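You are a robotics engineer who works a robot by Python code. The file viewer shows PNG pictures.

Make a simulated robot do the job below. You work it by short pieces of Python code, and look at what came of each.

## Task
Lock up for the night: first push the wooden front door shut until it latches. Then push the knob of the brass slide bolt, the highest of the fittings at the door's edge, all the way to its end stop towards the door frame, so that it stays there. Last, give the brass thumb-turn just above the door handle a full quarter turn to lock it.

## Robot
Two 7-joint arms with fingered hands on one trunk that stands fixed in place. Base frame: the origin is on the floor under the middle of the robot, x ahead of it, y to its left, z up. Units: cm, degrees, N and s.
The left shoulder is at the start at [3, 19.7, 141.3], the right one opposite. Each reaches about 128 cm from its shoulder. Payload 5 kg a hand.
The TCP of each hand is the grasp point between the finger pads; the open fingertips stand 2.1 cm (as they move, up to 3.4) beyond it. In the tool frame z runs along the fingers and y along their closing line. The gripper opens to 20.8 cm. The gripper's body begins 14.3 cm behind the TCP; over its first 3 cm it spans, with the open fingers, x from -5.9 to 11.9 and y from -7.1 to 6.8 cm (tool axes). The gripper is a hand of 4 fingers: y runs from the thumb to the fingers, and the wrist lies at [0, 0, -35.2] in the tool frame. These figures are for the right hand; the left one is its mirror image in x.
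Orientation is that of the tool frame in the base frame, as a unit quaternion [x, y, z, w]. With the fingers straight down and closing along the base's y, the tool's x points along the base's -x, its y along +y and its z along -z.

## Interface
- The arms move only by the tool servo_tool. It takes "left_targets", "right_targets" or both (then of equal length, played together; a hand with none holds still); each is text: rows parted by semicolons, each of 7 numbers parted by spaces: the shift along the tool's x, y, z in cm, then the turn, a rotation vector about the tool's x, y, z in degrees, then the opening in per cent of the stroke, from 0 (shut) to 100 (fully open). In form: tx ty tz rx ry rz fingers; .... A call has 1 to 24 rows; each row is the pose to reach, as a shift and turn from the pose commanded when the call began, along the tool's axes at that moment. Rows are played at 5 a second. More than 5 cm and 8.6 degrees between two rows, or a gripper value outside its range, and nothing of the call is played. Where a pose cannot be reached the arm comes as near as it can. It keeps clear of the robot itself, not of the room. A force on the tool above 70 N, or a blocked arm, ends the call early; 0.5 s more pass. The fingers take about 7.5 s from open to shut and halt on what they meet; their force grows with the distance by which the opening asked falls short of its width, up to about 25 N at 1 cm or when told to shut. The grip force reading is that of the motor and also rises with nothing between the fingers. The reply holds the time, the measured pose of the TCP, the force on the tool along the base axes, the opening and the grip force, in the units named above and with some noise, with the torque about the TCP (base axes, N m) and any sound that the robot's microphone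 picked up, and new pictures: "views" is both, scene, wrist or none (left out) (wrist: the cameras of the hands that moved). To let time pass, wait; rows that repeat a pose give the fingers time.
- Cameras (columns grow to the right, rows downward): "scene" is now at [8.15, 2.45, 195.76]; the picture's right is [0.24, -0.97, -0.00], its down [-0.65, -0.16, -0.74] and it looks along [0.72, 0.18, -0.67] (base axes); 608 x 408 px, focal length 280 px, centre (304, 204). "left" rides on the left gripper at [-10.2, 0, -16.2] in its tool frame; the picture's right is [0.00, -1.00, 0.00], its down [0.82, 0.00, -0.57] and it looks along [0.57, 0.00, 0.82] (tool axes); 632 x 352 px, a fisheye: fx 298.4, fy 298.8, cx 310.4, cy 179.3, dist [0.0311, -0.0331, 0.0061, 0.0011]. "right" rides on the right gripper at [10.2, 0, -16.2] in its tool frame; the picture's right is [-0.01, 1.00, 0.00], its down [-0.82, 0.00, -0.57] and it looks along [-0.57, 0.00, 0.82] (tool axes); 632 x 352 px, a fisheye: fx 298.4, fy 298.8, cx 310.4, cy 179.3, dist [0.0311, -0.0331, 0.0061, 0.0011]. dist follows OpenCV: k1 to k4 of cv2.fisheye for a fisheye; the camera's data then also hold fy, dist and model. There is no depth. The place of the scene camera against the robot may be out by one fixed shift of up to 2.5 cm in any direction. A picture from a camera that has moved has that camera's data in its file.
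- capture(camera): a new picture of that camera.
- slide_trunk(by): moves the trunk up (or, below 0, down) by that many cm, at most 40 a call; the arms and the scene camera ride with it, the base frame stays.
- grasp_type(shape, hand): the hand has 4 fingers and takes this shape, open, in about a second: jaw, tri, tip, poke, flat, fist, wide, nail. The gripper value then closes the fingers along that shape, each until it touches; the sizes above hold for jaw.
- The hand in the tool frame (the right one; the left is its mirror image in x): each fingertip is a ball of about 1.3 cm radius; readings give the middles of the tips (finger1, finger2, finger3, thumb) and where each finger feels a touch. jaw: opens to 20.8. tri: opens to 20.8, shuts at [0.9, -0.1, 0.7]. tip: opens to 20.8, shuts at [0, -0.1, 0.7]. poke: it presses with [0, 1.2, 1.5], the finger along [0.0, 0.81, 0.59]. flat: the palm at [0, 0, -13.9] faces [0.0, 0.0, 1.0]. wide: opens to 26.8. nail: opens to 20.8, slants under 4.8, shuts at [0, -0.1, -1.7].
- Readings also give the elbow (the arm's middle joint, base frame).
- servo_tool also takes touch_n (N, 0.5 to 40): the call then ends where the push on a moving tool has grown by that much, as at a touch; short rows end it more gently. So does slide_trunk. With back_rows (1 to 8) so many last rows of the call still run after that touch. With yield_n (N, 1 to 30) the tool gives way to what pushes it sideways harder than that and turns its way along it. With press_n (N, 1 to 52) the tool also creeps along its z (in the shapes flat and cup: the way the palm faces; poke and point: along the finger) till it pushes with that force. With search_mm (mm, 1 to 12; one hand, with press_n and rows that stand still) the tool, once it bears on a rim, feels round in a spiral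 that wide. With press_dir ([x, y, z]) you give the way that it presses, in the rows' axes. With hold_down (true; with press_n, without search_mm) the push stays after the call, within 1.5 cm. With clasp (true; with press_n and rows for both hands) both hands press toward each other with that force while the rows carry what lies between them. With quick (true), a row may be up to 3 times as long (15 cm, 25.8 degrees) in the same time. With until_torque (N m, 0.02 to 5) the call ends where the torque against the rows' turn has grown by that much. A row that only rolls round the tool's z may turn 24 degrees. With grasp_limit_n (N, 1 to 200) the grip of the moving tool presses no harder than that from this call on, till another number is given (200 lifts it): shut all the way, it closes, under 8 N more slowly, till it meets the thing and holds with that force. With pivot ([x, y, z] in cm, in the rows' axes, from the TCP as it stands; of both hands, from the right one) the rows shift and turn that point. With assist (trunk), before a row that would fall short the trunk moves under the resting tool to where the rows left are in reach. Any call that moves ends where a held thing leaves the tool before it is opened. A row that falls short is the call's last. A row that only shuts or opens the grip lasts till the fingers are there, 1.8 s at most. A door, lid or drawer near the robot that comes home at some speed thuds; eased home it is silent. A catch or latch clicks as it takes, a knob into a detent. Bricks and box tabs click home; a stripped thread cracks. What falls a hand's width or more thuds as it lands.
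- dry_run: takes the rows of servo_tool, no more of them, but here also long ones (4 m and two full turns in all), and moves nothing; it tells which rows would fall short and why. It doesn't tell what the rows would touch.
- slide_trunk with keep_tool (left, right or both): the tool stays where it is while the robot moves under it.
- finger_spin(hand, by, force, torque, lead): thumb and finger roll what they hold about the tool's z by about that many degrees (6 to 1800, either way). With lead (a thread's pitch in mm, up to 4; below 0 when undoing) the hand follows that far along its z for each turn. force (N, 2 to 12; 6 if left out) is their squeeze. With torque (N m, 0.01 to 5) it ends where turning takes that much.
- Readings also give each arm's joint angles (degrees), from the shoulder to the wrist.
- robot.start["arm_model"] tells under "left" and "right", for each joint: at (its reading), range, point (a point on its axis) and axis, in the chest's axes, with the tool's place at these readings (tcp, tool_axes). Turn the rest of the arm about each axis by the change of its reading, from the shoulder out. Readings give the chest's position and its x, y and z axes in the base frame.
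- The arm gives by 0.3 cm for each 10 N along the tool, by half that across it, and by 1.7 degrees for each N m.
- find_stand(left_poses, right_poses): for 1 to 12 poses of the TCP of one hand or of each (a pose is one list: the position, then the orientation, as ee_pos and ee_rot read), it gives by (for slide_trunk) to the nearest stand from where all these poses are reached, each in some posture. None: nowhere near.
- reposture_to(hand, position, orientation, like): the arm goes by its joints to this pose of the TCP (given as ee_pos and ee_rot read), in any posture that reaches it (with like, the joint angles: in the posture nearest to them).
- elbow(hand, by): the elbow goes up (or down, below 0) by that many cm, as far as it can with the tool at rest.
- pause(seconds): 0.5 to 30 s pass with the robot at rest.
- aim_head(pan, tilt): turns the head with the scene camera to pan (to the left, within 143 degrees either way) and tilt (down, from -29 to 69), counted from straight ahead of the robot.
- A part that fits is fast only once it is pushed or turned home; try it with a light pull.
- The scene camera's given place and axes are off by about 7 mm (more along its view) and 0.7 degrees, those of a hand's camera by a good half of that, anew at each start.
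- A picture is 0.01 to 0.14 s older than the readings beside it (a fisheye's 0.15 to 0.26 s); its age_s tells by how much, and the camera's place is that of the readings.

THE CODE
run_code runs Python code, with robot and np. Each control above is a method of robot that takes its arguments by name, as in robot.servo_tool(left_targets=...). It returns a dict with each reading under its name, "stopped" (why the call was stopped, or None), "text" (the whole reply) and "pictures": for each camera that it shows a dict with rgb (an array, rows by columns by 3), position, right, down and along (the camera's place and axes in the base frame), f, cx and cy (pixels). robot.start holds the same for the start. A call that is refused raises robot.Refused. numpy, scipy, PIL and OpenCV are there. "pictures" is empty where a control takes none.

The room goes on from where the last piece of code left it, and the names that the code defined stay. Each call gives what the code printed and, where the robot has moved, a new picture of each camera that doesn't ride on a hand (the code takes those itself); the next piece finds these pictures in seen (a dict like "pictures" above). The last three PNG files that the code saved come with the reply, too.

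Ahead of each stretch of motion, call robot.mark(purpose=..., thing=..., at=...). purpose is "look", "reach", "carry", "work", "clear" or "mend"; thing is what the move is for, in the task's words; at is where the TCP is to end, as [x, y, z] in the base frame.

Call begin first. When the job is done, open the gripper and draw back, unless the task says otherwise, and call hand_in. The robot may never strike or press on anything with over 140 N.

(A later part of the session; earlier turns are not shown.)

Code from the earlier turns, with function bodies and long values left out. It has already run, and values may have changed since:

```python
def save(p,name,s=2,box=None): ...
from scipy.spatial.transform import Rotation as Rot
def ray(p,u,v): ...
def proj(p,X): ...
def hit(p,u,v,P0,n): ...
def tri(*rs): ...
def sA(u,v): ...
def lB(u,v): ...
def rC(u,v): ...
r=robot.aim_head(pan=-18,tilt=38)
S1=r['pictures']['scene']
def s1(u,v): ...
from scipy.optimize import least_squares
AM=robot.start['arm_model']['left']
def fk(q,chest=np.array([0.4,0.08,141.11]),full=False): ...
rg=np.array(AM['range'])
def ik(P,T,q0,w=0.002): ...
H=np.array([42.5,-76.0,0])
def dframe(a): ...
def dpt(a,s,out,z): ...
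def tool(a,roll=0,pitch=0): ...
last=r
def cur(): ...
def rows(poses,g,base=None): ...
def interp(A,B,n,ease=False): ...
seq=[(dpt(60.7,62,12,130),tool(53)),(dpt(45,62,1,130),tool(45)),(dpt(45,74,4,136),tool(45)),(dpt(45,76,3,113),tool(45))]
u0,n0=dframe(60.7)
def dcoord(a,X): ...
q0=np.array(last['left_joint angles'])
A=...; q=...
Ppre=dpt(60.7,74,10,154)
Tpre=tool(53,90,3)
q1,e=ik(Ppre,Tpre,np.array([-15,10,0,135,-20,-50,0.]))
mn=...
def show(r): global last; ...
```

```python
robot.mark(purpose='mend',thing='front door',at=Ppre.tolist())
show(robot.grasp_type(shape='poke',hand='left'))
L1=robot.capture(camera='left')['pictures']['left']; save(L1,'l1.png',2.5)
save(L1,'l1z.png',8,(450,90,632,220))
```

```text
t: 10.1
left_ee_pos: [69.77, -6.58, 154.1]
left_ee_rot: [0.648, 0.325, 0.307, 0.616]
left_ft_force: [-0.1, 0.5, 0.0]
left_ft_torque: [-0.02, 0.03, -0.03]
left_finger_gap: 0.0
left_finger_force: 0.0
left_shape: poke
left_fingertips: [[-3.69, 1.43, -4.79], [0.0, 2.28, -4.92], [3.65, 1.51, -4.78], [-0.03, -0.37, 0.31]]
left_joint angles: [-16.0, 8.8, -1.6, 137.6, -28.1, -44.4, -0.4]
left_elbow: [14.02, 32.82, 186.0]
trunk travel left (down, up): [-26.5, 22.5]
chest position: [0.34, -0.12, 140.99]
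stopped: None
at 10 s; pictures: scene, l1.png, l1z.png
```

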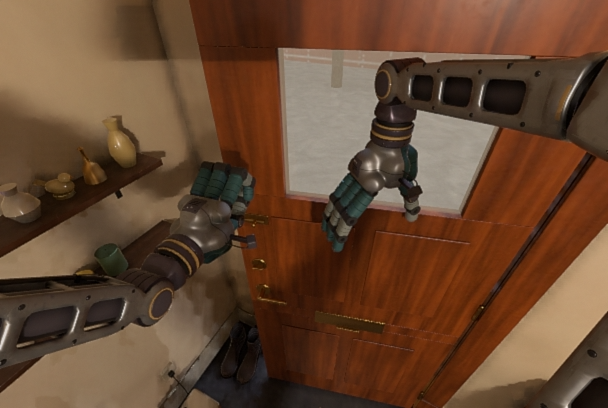

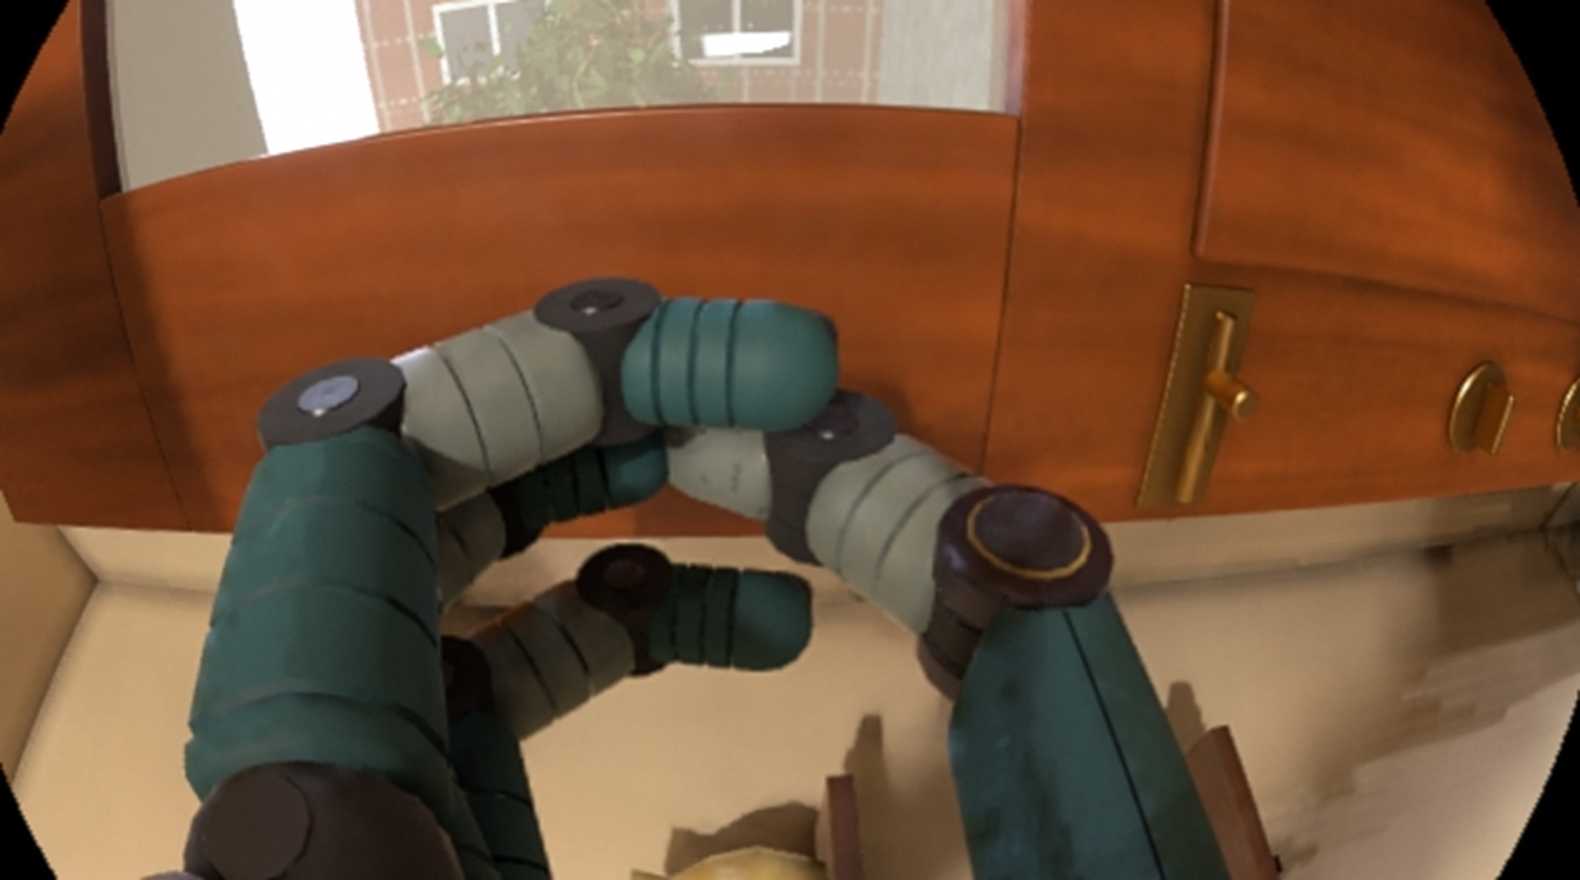

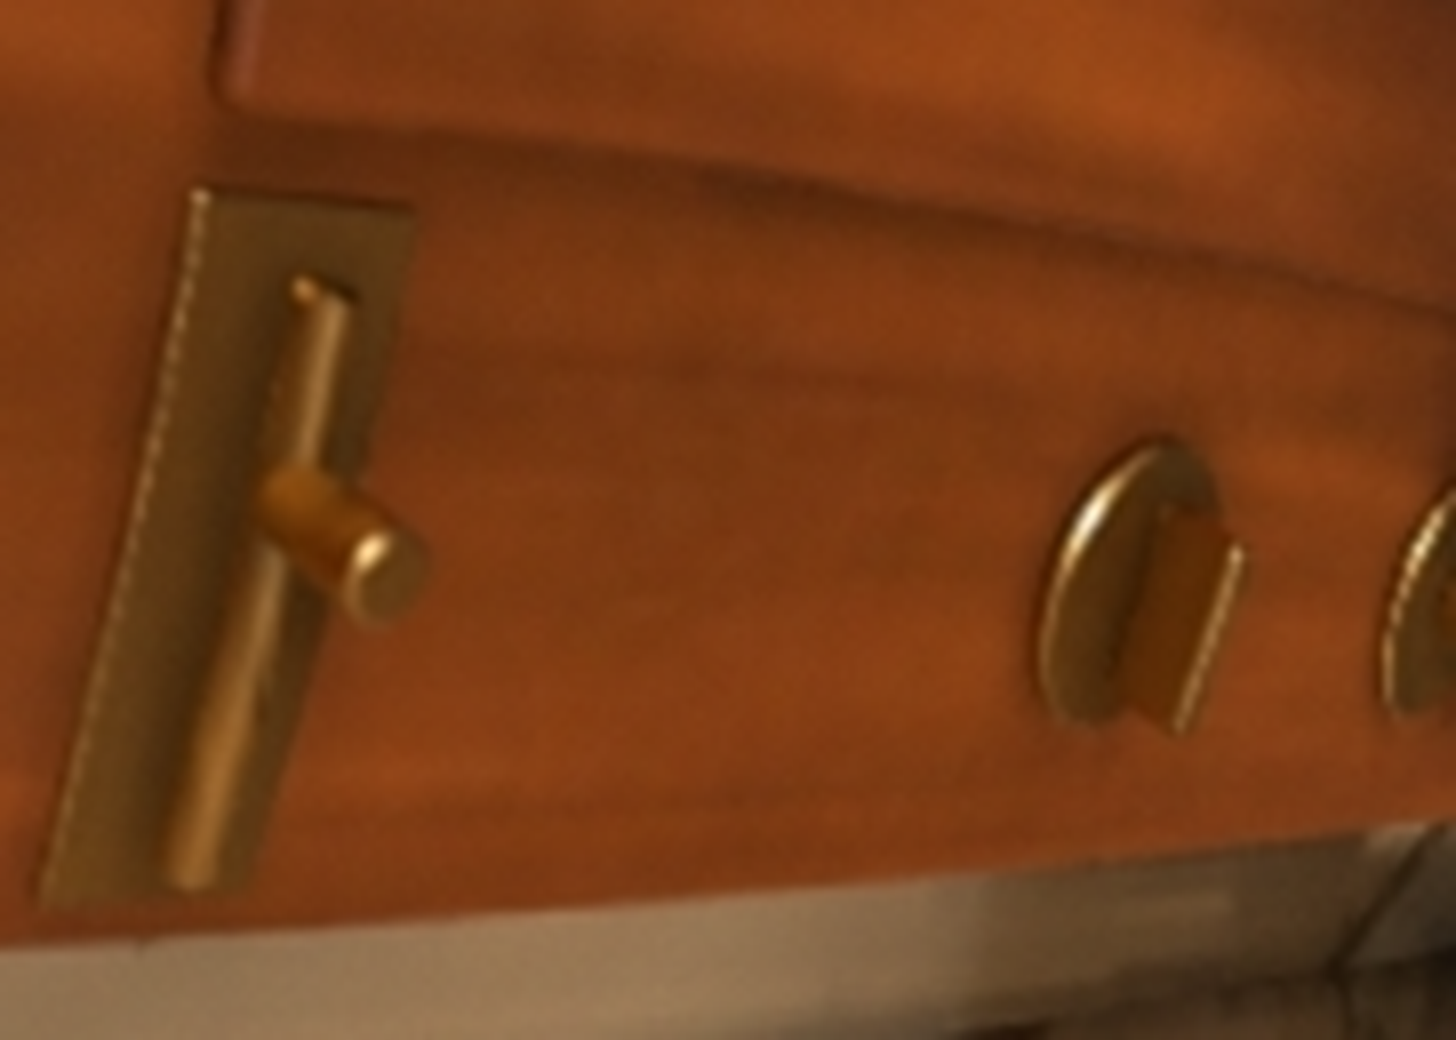

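```python
def l1(u,v): return ray(L1,450+u/8,90+v/8)
for nm,rs in dict(knobtop=(l1(388,578),lB(592,40)),plate_tr=(l1(197,190),lB(813,65)),rodend=(l1(322,290),lB(727,58)),rose=(l1(1128,582),rC(400,605))).items():
    X,e=tri(*rs); print(nm,X,dcoord(60.7,X),e)
poses=[]
for out in [8.5,6.5,4.7,3.4,2.5,1.8]:
    poses.append((dpt(60.7,74,out,154),tool(53,90,3)))
angs=np.linspace(60.7,48.5,17)[1:]
for i,a in enumerate(angs):
    f=(i+1)/len(angs)
    poses.append((dpt(a,74,1.8,154),tool(53-7*f,90,3-3*f)))
print(robot.dry_run(left_targets=rows(poses+[(dpt(42,74,1.8,154),tool(45,90,0))],0))['text'])
```

```text
knobtop [ 75.53  -7.29 135.36] [ 76.08   4.82 135.36] [0.28, 0.28]
plate_tr [ 76.49 -12.3  137.28] [ 72.19   1.54 137.28] [0.35, 0.35]
rodend [ 76.05 -10.98 135.69] [ 73.12   2.56 135.69] [0.31, 0.31]
rose [ 81.22  -7.58 109.39] [ 78.61  -0.28 109.39] [0.17, 0.17]
every row is in reach
left fingertips at the last pose, as now bent (base frame): [[90.5, -24.4, 155.3], [93.0, -21.7, 156.2], [95.7, -19.2, 155.4], [96.7, -25.4, 153.6]]
at 10 s; pictures: scene
```

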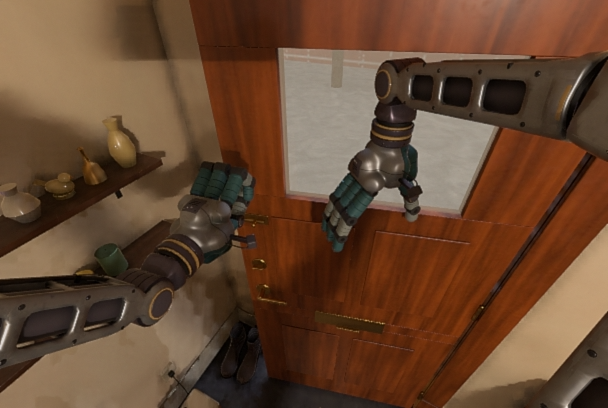

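```python
poses=[]
for out in [8.6,6.8,5.3,4.3,3.6,3.0]:
    poses.append((dpt(60.7,74,out,154),tool(53,90,3)))
angs=60.7-np.cumsum([0.5,0.6,0.7]+[0.76]*13)
for i,a in enumerate(angs):
    f=(i+1)/len(angs)
    poses.append((dpt(a,74,3.0,154),tool(53-7*f,90,3-3*f)))
robot.mark(purpose='work',thing='front door',at=dpt(45,74,2.5,154).tolist())
r=robot.servo_tool(left_targets=rows(poses,0),views='wrist'); show(r)
L2=r['pictures']['left']; save(L2,'l2.png',2.5); print(angs[-1])
```

```text
t: 15.2
left_ee_pos: [88.85, -18.14, 153.92]
left_ee_rot: [0.654, 0.274, 0.275, 0.649]
left_ft_force: [0.0, 0.2, -0.4]
left_ft_torque: [0.01, 0.01, -0.05]
left_finger_gap: 0.0
left_finger_force: 0.0
left_shape: poke
left_fingertips: [[-3.72, 1.8, -5.31], [0.07, 1.89, -5.32], [3.63, 1.8, -5.31], [-0.02, -0.02, 0.59]]
left_joint angles: [-11.4, 33.1, 5.5, 104.9, -41.8, -38.8, 9.9]
left_elbow: [32.12, 26.62, 179.07]
left joints allow a turn about the tool's z of: [290.0, -340.0]
trunk travel left (down, up): [-26.5, 22.5]
chest position: [0.43, -0.11, 141.08]
stopped: None
49.02
at 15 s; pictures: scene, l2.png
```

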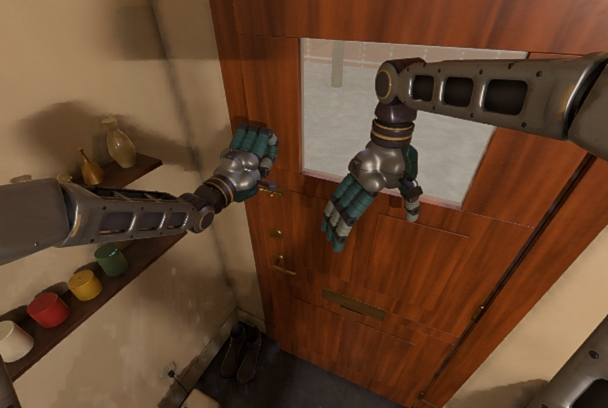

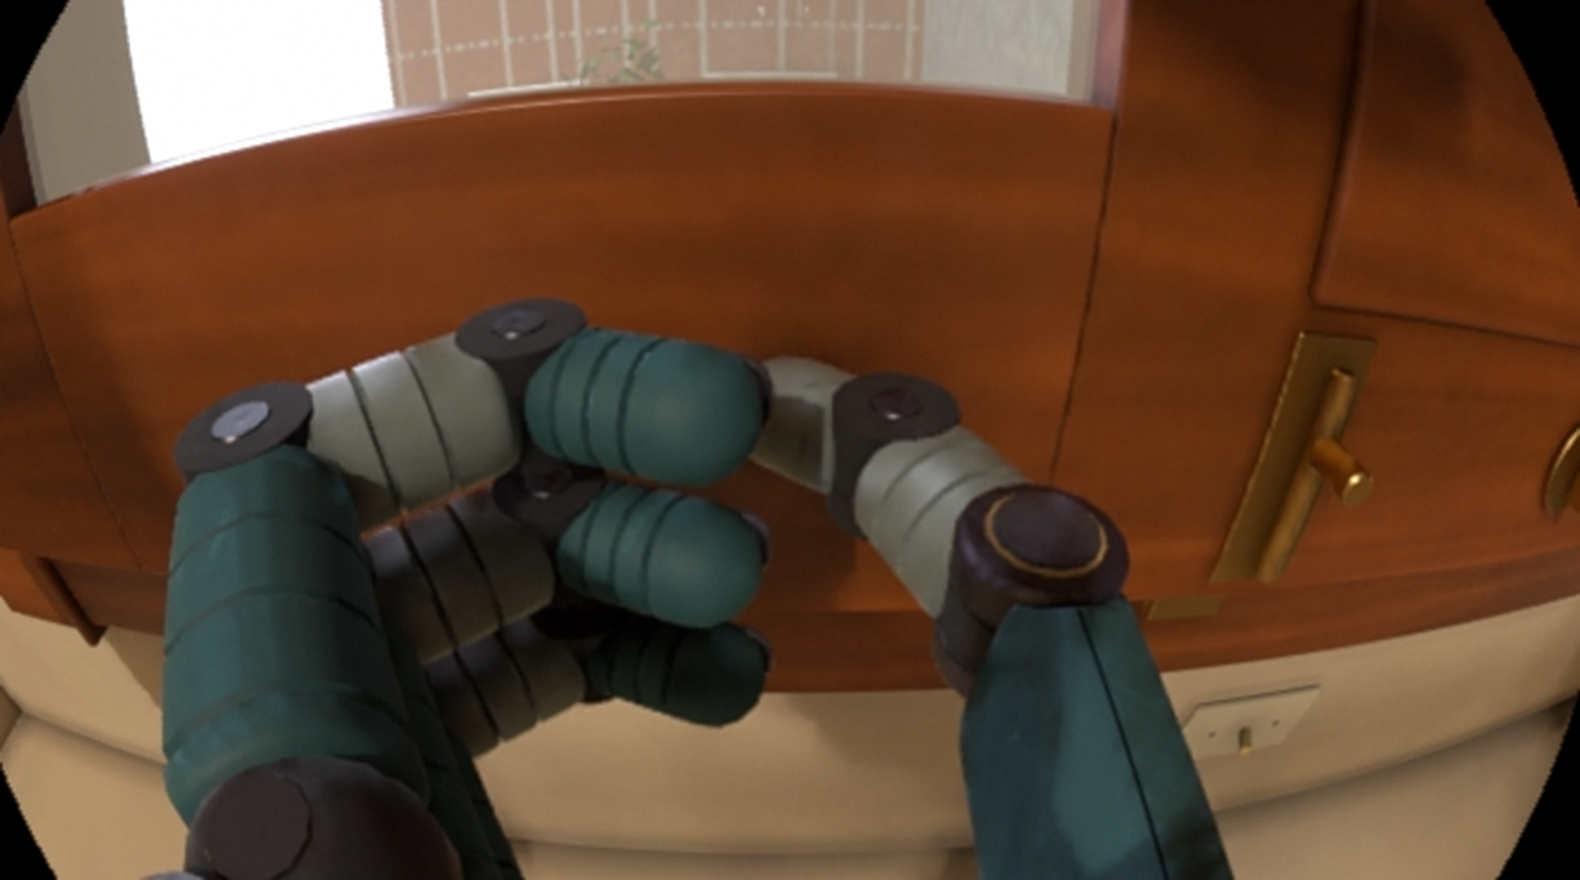

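```python
angs=np.linspace(49.02,42.5,19)[1:]
poses=[(dpt(a,74,3.0,154),tool(max(45,46-0.2*(i+1)),90,0)) for i,a in enumerate(angs)]
r=robot.servo_tool(left_targets=rows(poses,0),touch_n=25,views='wrist'); show(r)
L3=r['pictures']['left']; save(L3,'l3.png',2.5); print(dcoord(45,cur()[0]))
```

```text
t: 18.6
left_ee_pos: [92.73, -21.25, 153.49]
left_ee_rot: [0.653, 0.271, 0.271, 0.654]
left_ft_force: [-6.3, 8.5, -0.2]
left_ft_torque: [-0.07, -0.08, 0.02]
left_finger_gap: 0.0
left_finger_force: 0.1
left_shape: poke
left_fingertips: [[-3.72, 1.8, -5.31], [0.07, 1.89, -5.32], [3.63, 1.8, -5.31], [0.06, 0.26, 0.51]]
left_touch: [-, -, -, [-0.2, 0.85, 2.25]]
left_joint angles: [-11.9, 38.6, 6.6, 97.1, -43.2, -36.7, 11.4]
left_elbow: [35.37, 24.46, 176.29]
left joints allow a turn about the tool's z of: [290.0, -350.0]
trunk travel left (down, up): [-26.5, 22.5]
chest position: [0.45, -0.11, 141.22]
heard: click, thud
stopped in row 15 (left hand): the force on the tool changed by as much as was asked; the commanded pose now lies on the row's line, as far along as the tool got
stopped: stopped in row 15 (left hand): the force on the tool changed by as much as was asked; the commanded pose now lies on the row's line, as far along as the tool got
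[ 74.23   3.2  153.49]
at 19 s; pictures: scene, l3.png
```

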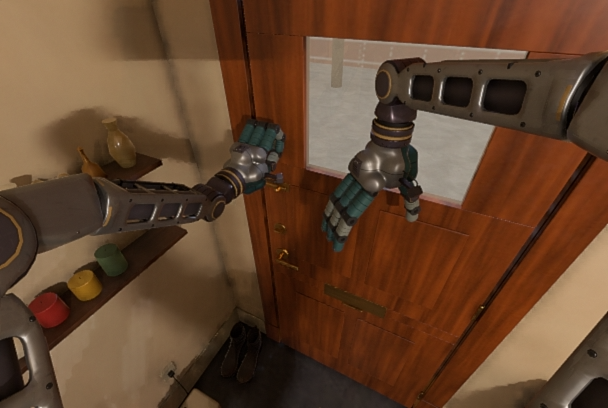

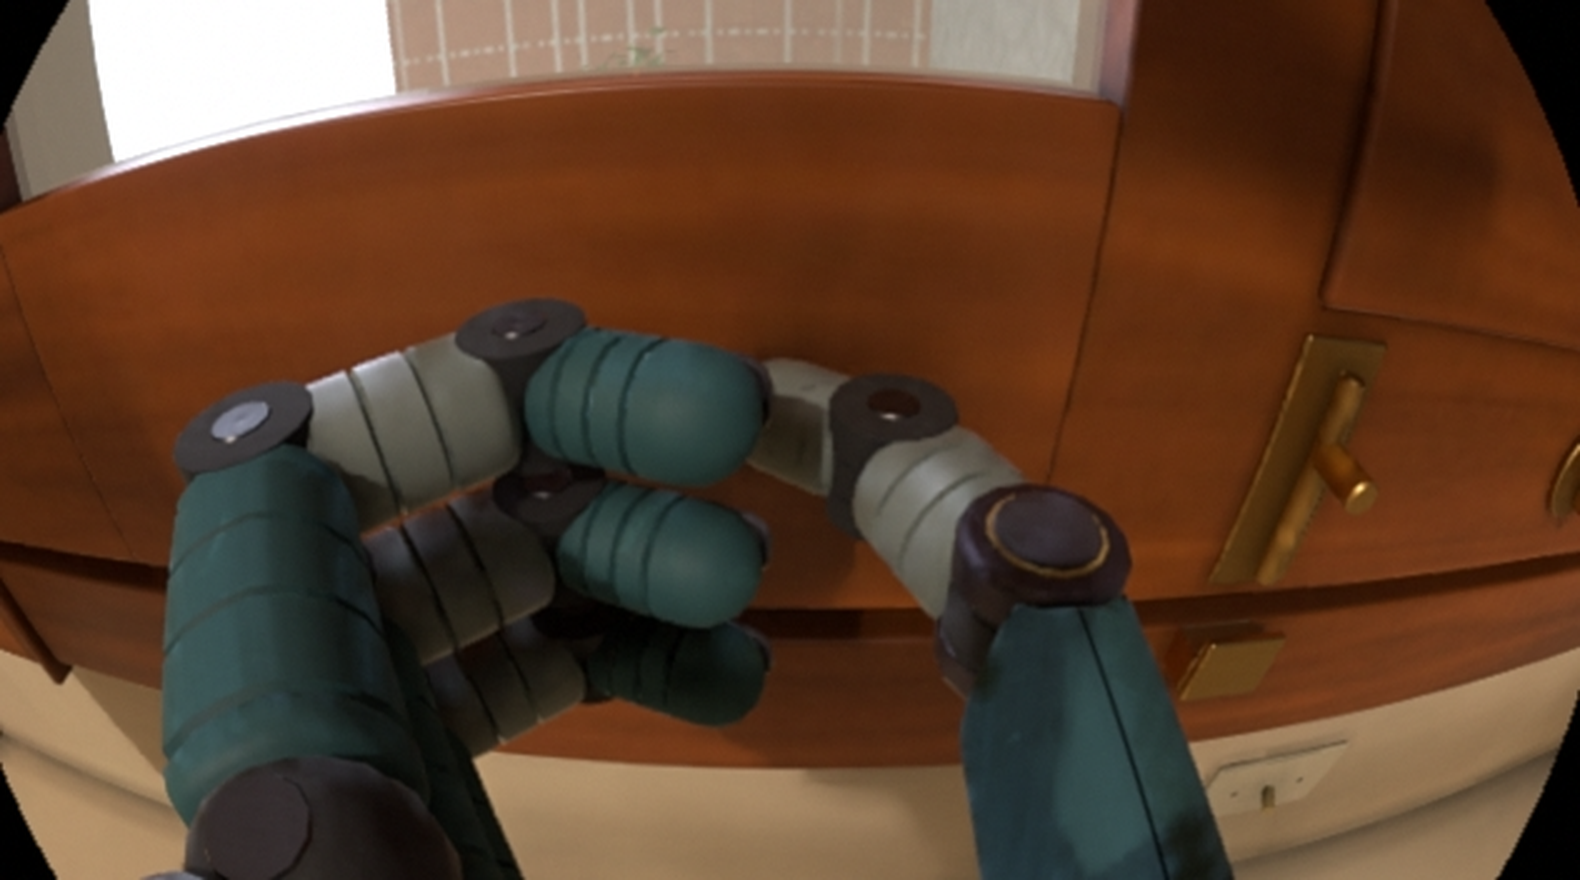

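```python
L3=robot.capture(camera='left')['pictures']['left']
save(L3,'l3z.png',8,(450,110,632,290))
u,n=dframe(45)
def onp(p,uu,vv,out): return dcoord(45,hit(p,uu,vv,dpt(45,0,out,0),n))
for nm,uv,o in [('plate tr',(1309,336),1.3),('plate br',(1385,343),1.3),('plate tl',(1211,583),1.3),('knobtop',(1361,497),5.0),('knobbase',(1328,455),2.3),('rod r',(1352,376),2.3),('rod l',(1268,585),2.3),('keeper',(1209,642),3.5),('keeper',(1285,634),3.5),('keeper',(1181,699),3.5),('edge',(1150,600),1),('frame',(1155,626),2)]:
    print(nm,onp(L3,uv[0]/2.5,uv[1]/2.5,o))
# picture L1 (door open), same features
def onp1(uu,vv,out): return dcoord(60.7,hit(L1,450+uu/8,90+vv/8,dpt(60.7,0,out,0),n0))
for nm,uv,o in [('plate tr',(197,190),1.4),('plate br',(415,207),1.4),('plate tl',(42,905),1.4),('knobtop',(388,578),5.0),('knobbase',(297,500),2.4),('rose',(1128,582),1.6),('wing a',(1242,545),3.6),('wing b',(1182,735),3.6),('wing base a',(1163,507),1.6),('wing base b',(1115,693),1.6)]:
    print(nm,onp1(*uv,o))
S3=seen['scene']; save(S3,'s3z.png',8,(240,160,330,290))
```

```text
plate tr [ 72.17   1.3  136.52]
plate br [ 72.12   1.3  132.74]
plate tl [ 82.96   1.3  136.36]
knobtop [ 75.79   5.   135.06]
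knobbase [ 76.09   2.3  134.49]
rod r [ 72.97   2.3  134.9 ]
rod l [ 82.27   2.3  134.32]
keeper [ 83.9    3.5  137.06]
keeper [ 83.95   3.5  133.17]
keeper [ 87.51   3.5  136.78]
edge [ 84.02   1.   138.7 ]
frame [ 84.45   2.   138.7 ]
plate tr [ 72.44   1.4  136.81]
plate br [ 72.43   1.4  133.08]
plate tl [ 83.02   1.4  136.78]
knobtop [ 76.23   5.   135.2 ]
knobbase [ 76.28   2.4  134.88]
rose [ 77.76   1.6  112.2 ]
wing a [ 76.08   3.6  111.56]
wing b [ 79.9   3.6 111.4]
wing base a [ 76.24   1.6  111.73]
wing base b [ 80.06   1.6  111.25]
at 19 s; pictures: l3z.png, s3z.png
```

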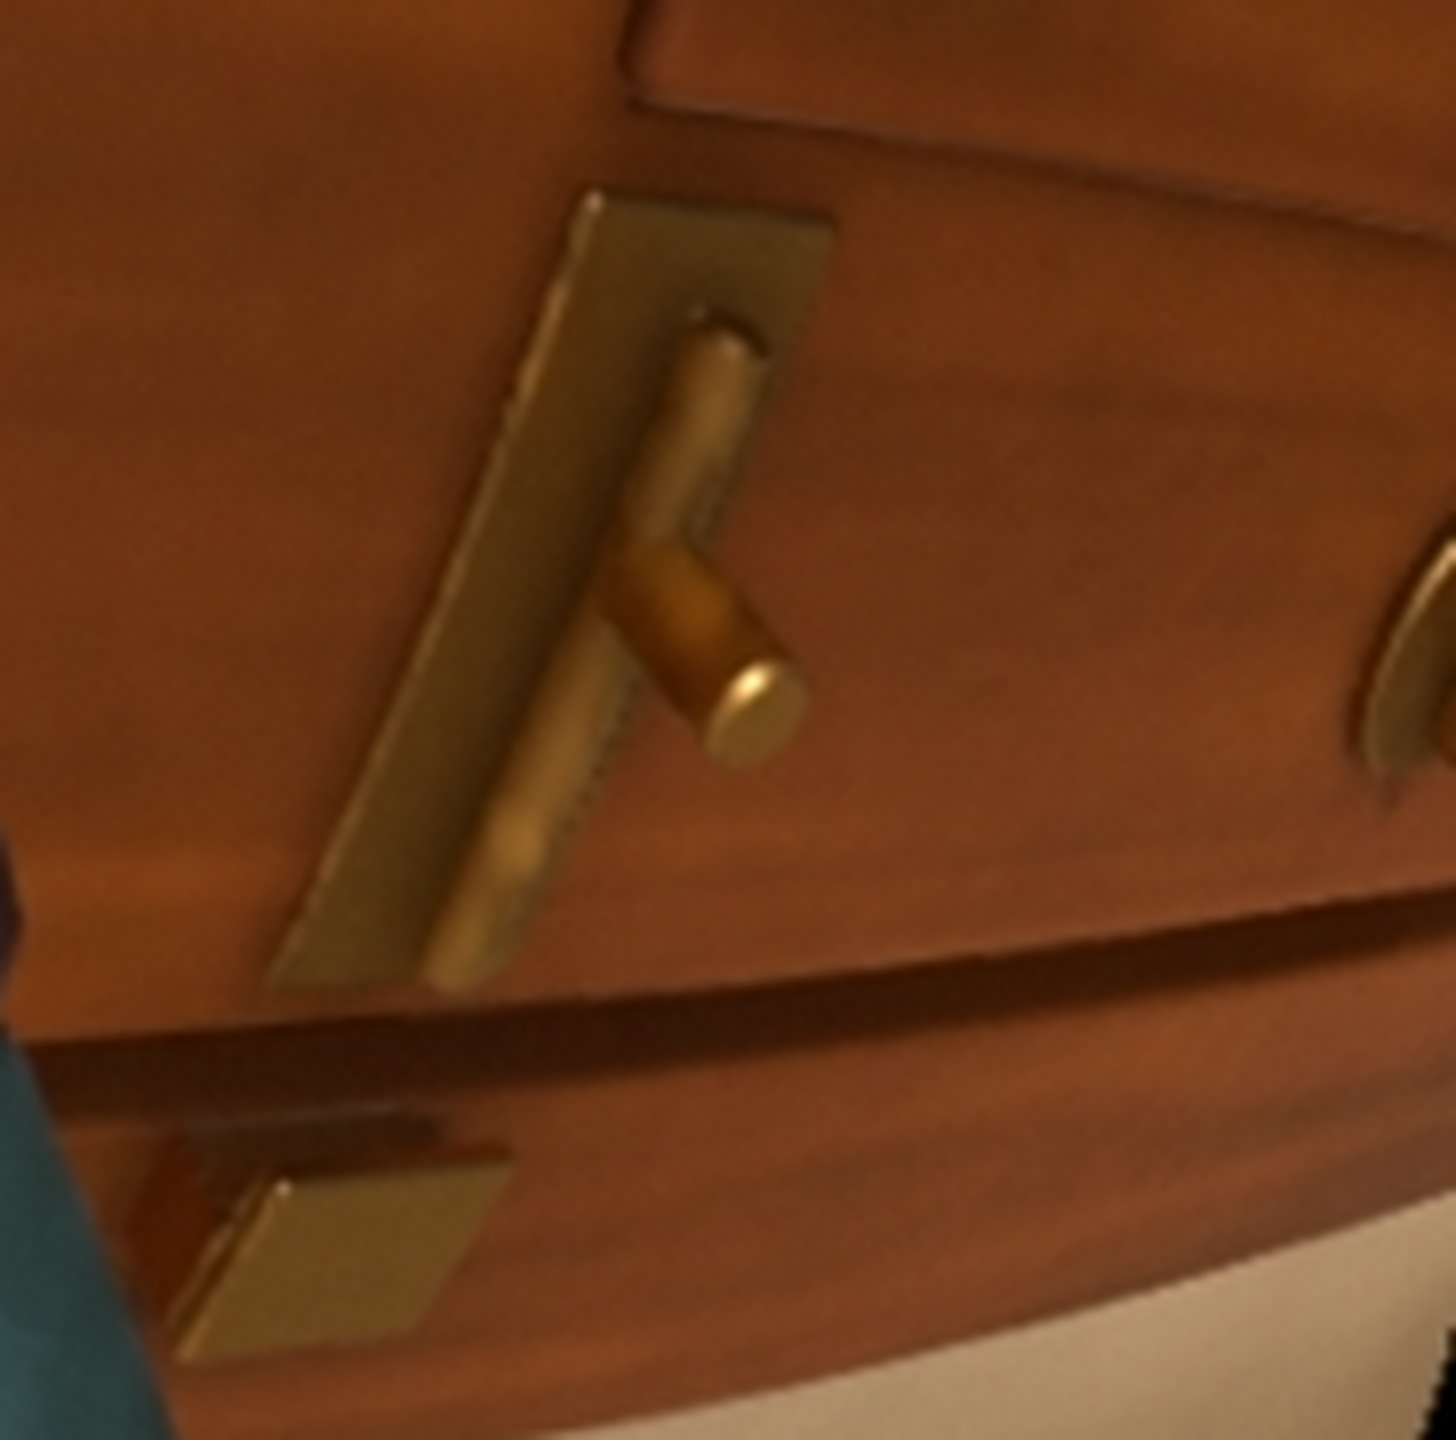

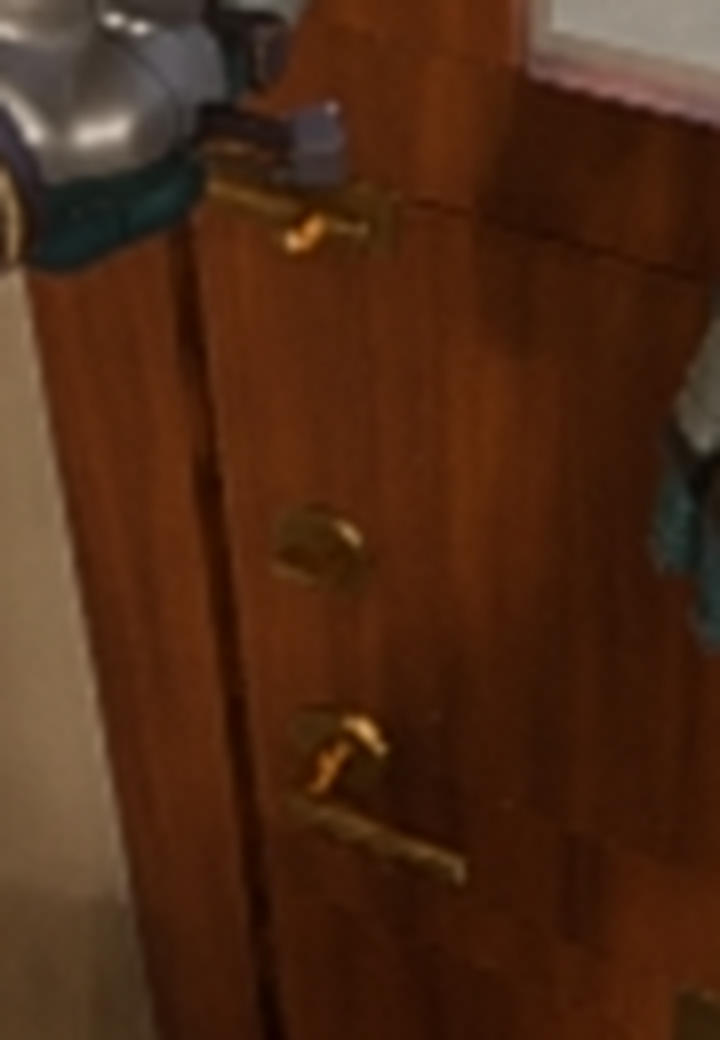

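```python
from scipy.interpolate import CubicSpline
def spline(pts,n):
    pts=np.array(pts,float); d=np.r_[0,np.cumsum(np.linalg.norm(np.diff(pts,axis=0),axis=1))]
    cs=CubicSpline(d/d[-1],pts,bc_type='natural'); f=np.arange(1,n+1)/n
    return cs(0.4*f+0.6*(3*f*f-2*f**3))
c=dcoord(45,cur()[0])
path=spline([c,[73.6,6.3,150.5],[72.3,7.6,142],[71.8,6.6,134.6]],10)
print(path)
robot.mark(purpose='reach',thing='knob of the slide bolt',at=dpt(45,*path[-1]).tolist())
r=robot.servo_tool(left_targets=rows([(dpt(45,*x),tool(45,90)) for x in path],0)); show(r)
L4=robot.capture(camera='left')['pictures']['left']; save(L4,'l4.png',2.5); print(dcoord(45,cur()[0]))
```

```text
[[ 74.07   4.12 152.75]
 [ 73.82   5.42 151.57]
 [ 73.48   6.68 149.87]
 [ 73.07   7.46 147.58]
 [ 72.66   7.72 144.9 ]
 [ 72.32   7.61 142.14]
 [ 72.08   7.35 139.61]
 [ 71.94   7.05 137.44]
 [ 71.85   6.78 135.73]
 [ 71.8    6.6  134.6 ]]
t: 21.3
left_ee_pos: [88.58, -21.05, 134.55]
left_ee_rot: [0.653, 0.27, 0.271, 0.653]
left_ft_force: [0.3, 0.0, -0.4]
left_ft_torque: [0.01, 0.01, 0.03]
left_finger_gap: 0.0
left_finger_force: 0.1
left_shape: poke
left_fingertips: [[-3.72, 1.8, -5.31], [0.07, 1.89, -5.32], [3.63, 1.8, -5.31], [0.04, -0.05, 0.61]]
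left_joint angles: [-9.5, 50.4, 2.9, 105.6, -37.9, -55.1, -1.5]
left_elbow: [42.2, 22.75, 169.21]
left joints allow a turn about the tool's z of: [260.0, -330.0]
trunk travel left (down, up): [-26.5, 22.5]
chest position: [0.54, -0.2, 141.23]
stopped: None
[ 71.44   6.27 134.55]
at 21 s; pictures: scene, l4.png
```

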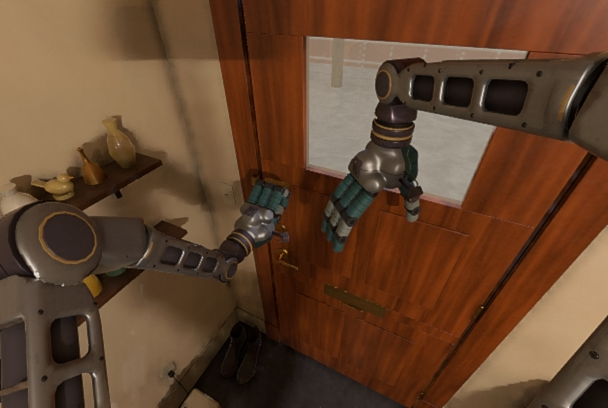

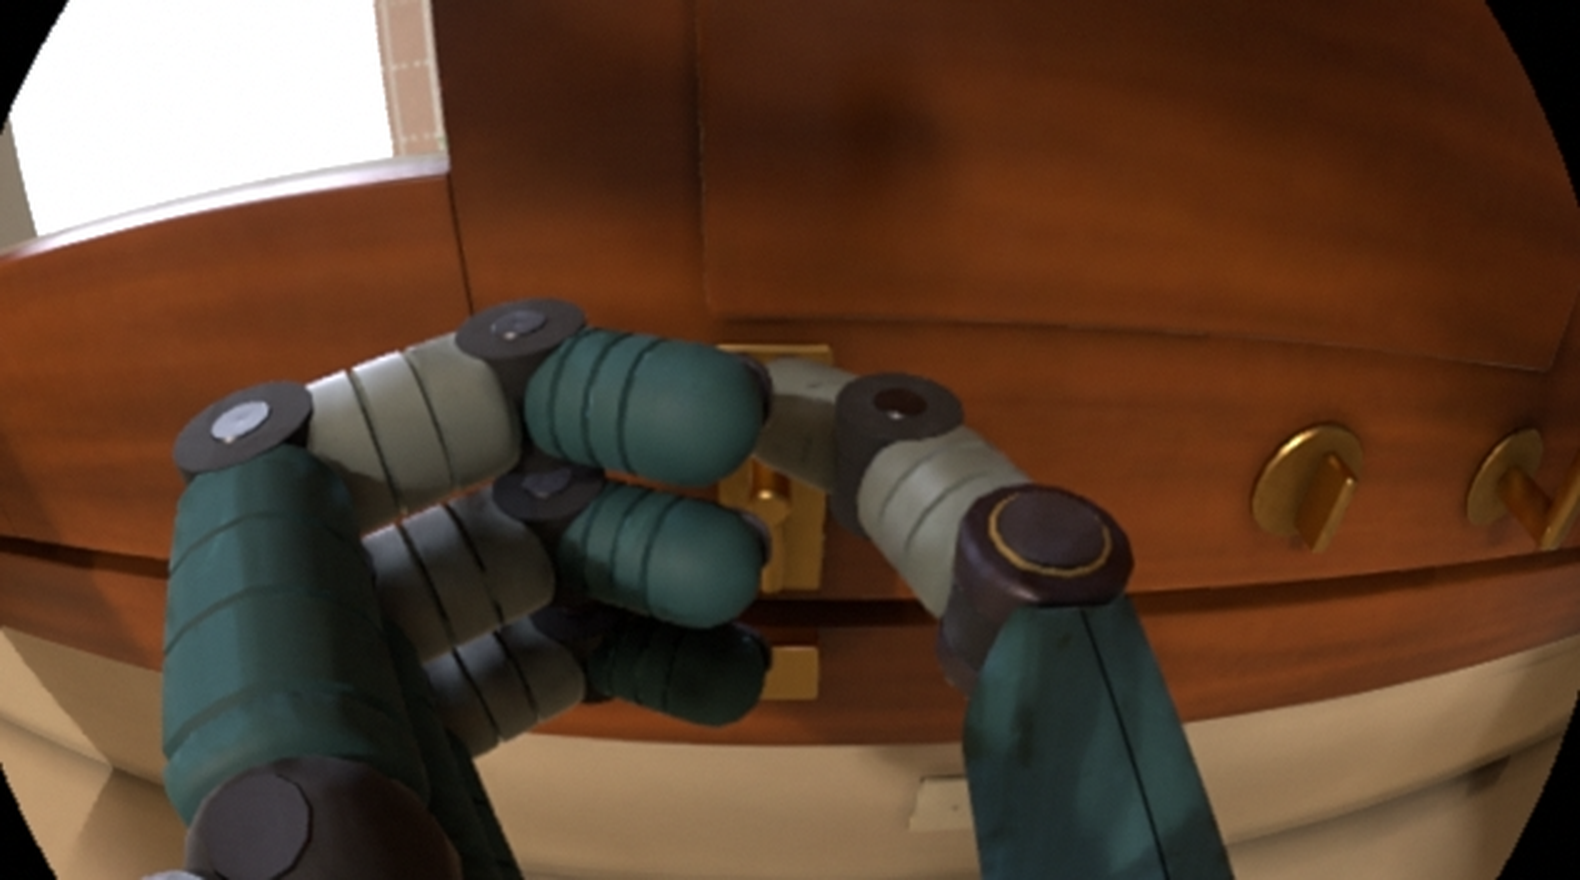

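```python
save(L4,'l4z.png',10,(270,125,370,295))
save(L4,'l4t.png',12,(485,155,565,235))
def l3(u,v): return ray(L3,450+u/8,110+v/8)
def l4(u,v): return ray(L4,u/2.5,v/2.5)
for nm,rs in dict(knobtop=(l3(757,714),l4(770,503)),plate_tr=(l3(593,194),l4(718,346)),plate_br=(l3(836,218),l4(831,347)),plate_bl=(l3(520,975),l4(822,589)),rodl=(l3(455,985),l4(772,589)),keeper=(l3(512,1155),l4(818,647)),keeper2=(l3(415,1322),l4(816,699)),win=(ray(L3,1122/2.5,105/2.5),l4(448,175))).items():
    X,e=tri(*rs); print(nm,dcoord(45,X),e)
P,T=cur(); print('thumb px',proj(L4,P+T@np.array(last['left_fingertips'][3]))*2.5)
print('rose',onp(L4,1307/2.5,482/2.5,1.5))
```

```text
knobtop [ 75.94   4.66 134.68] [0.13, 0.13]
plate_tr [ 72.19   1.18 136.36] [0.01, 0.01]
plate_br [ 72.09   1.38 132.76] [0.01, 0.01]
plate_bl [ 82.73   1.61 132.62] [0.05, 0.05]
rodl [ 81.92   2.42 134.61] [0.06, 0.06]
keeper [ 84.38   3.22 132.77] [0.03, 0.03]
keeper2 [ 87.68   3.35 132.71] [0.0, 0.0]
win [ 66.2    0.84 144.61] [0.03, 0.03]
thumb px [776.52 399.6 ]
rose [ 77.59   1.5  111.76]
at 21 s; pictures: l4z.png, l4t.png
```

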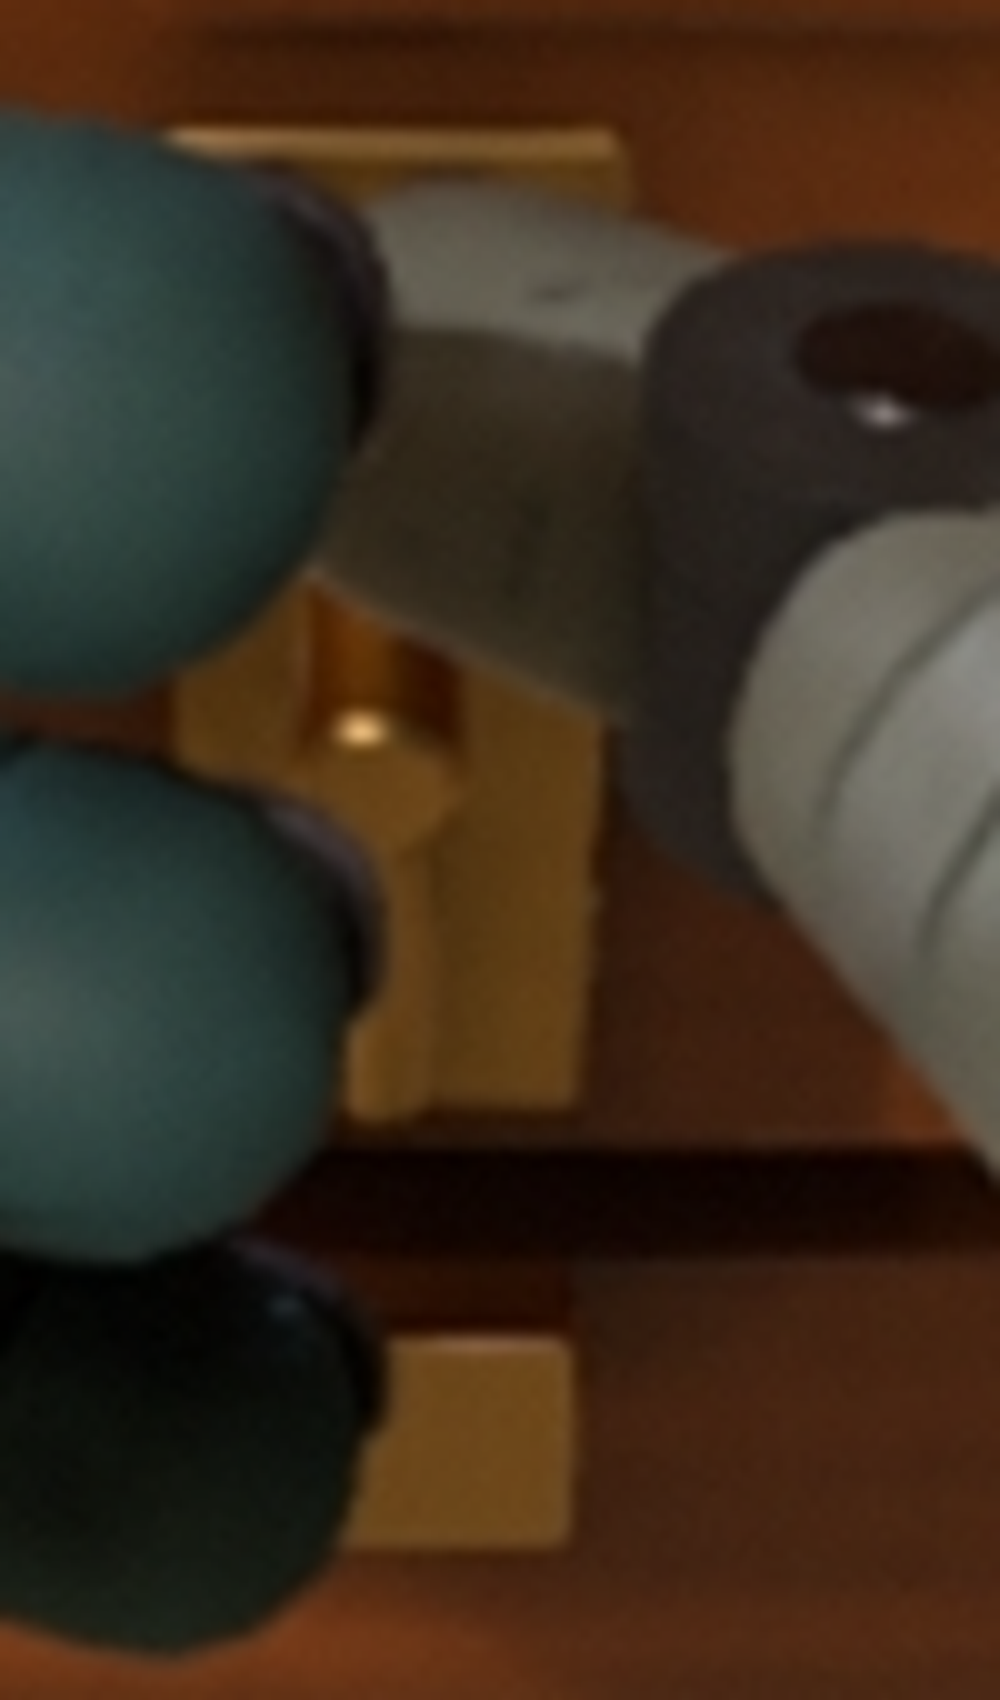

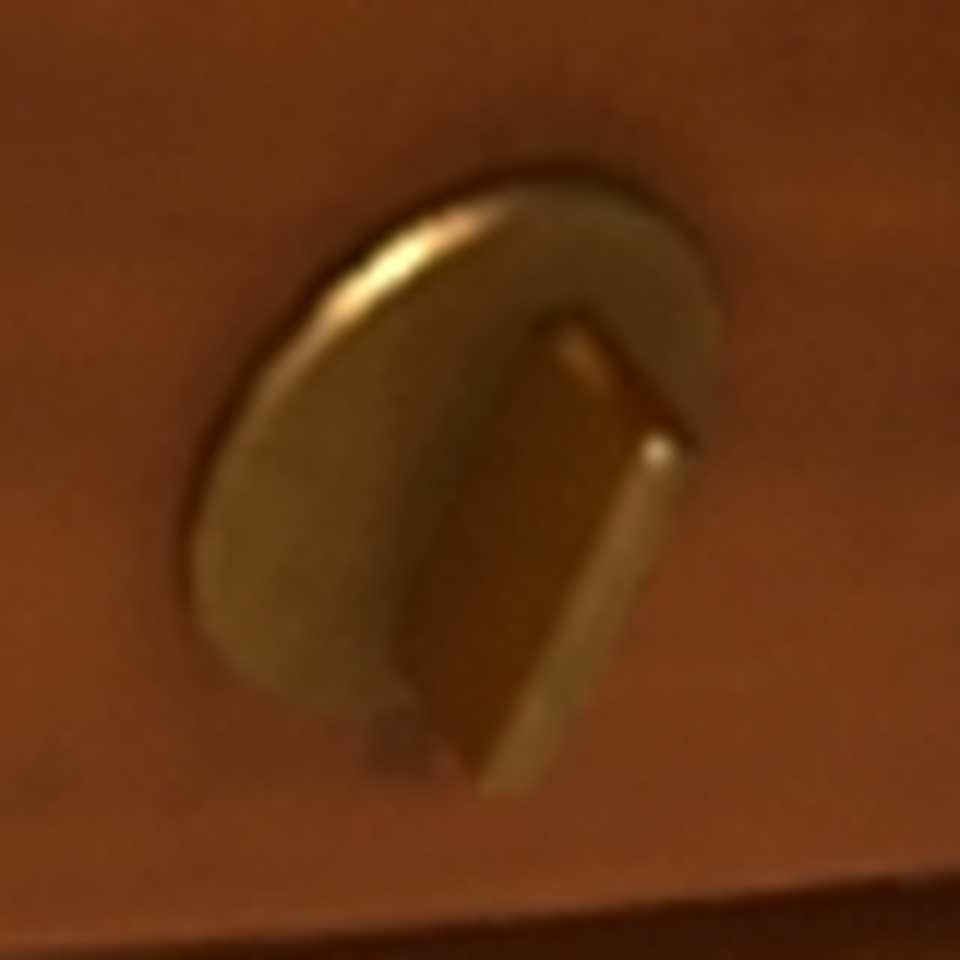

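```python
path=[[71.9,5.7,134.45],[72.5,5.3,134.35],[73.1,5.22,134.35]]+[[s,5.22,134.35] for s in np.arange(73.5,80.6,0.4)]
robot.mark(purpose='work',thing='knob of the slide bolt',at=dpt(45,78.5,5.2,134.35).tolist())
r=robot.servo_tool(left_targets=rows([(dpt(45,*x),tool(45,90)) for x in path],0),touch_n=18); show(r)
L5=robot.capture(camera='left')['pictures']['left']; save(L5,'l5.png',2.5); print(dcoord(45,cur()[0]))
save(L5,'l5z.png',8,(270,100,370,270))
```

```text
t: 25.5
left_ee_pos: [93.42, -17.73, 134.31]
left_ee_rot: [0.658, 0.266, 0.266, 0.653]
left_ft_force: [-4.4, -3.6, 0.5]
left_ft_torque: [0.0, -0.01, 0.01]
left_finger_gap: 0.0
left_finger_force: 0.0
left_shape: poke
left_fingertips: [[-3.72, 1.8, -5.31], [0.07, 1.89, -5.32], [3.63, 1.8, -5.31], [-0.04, 0.0, 0.59]]
left_touch: [-, -, -, [1.32, 0.48, 0.53]]
left_joint angles: [-6.0, 52.1, 2.7, 98.1, -46.0, -51.6, 5.5]
left_elbow: [43.15, 24.56, 167.15]
left joints allow a turn about the tool's z of: [260.0, -350.0]
trunk travel left (down, up): [-26.6, 22.4]
chest position: [0.55, -0.24, 141.22]
stopped in row 17 (left hand): the force on the tool changed by as much as was asked; the commanded pose now lies on the row's line, as far along as the tool got
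stopped: stopped in row 17 (left hand): the force on the tool changed by as much as was asked; the commanded pose now lies on the row's line, as far along as the tool got
[ 77.21   5.2  134.31]
at 25 s; pictures: scene, l5.png, l5z.png
```

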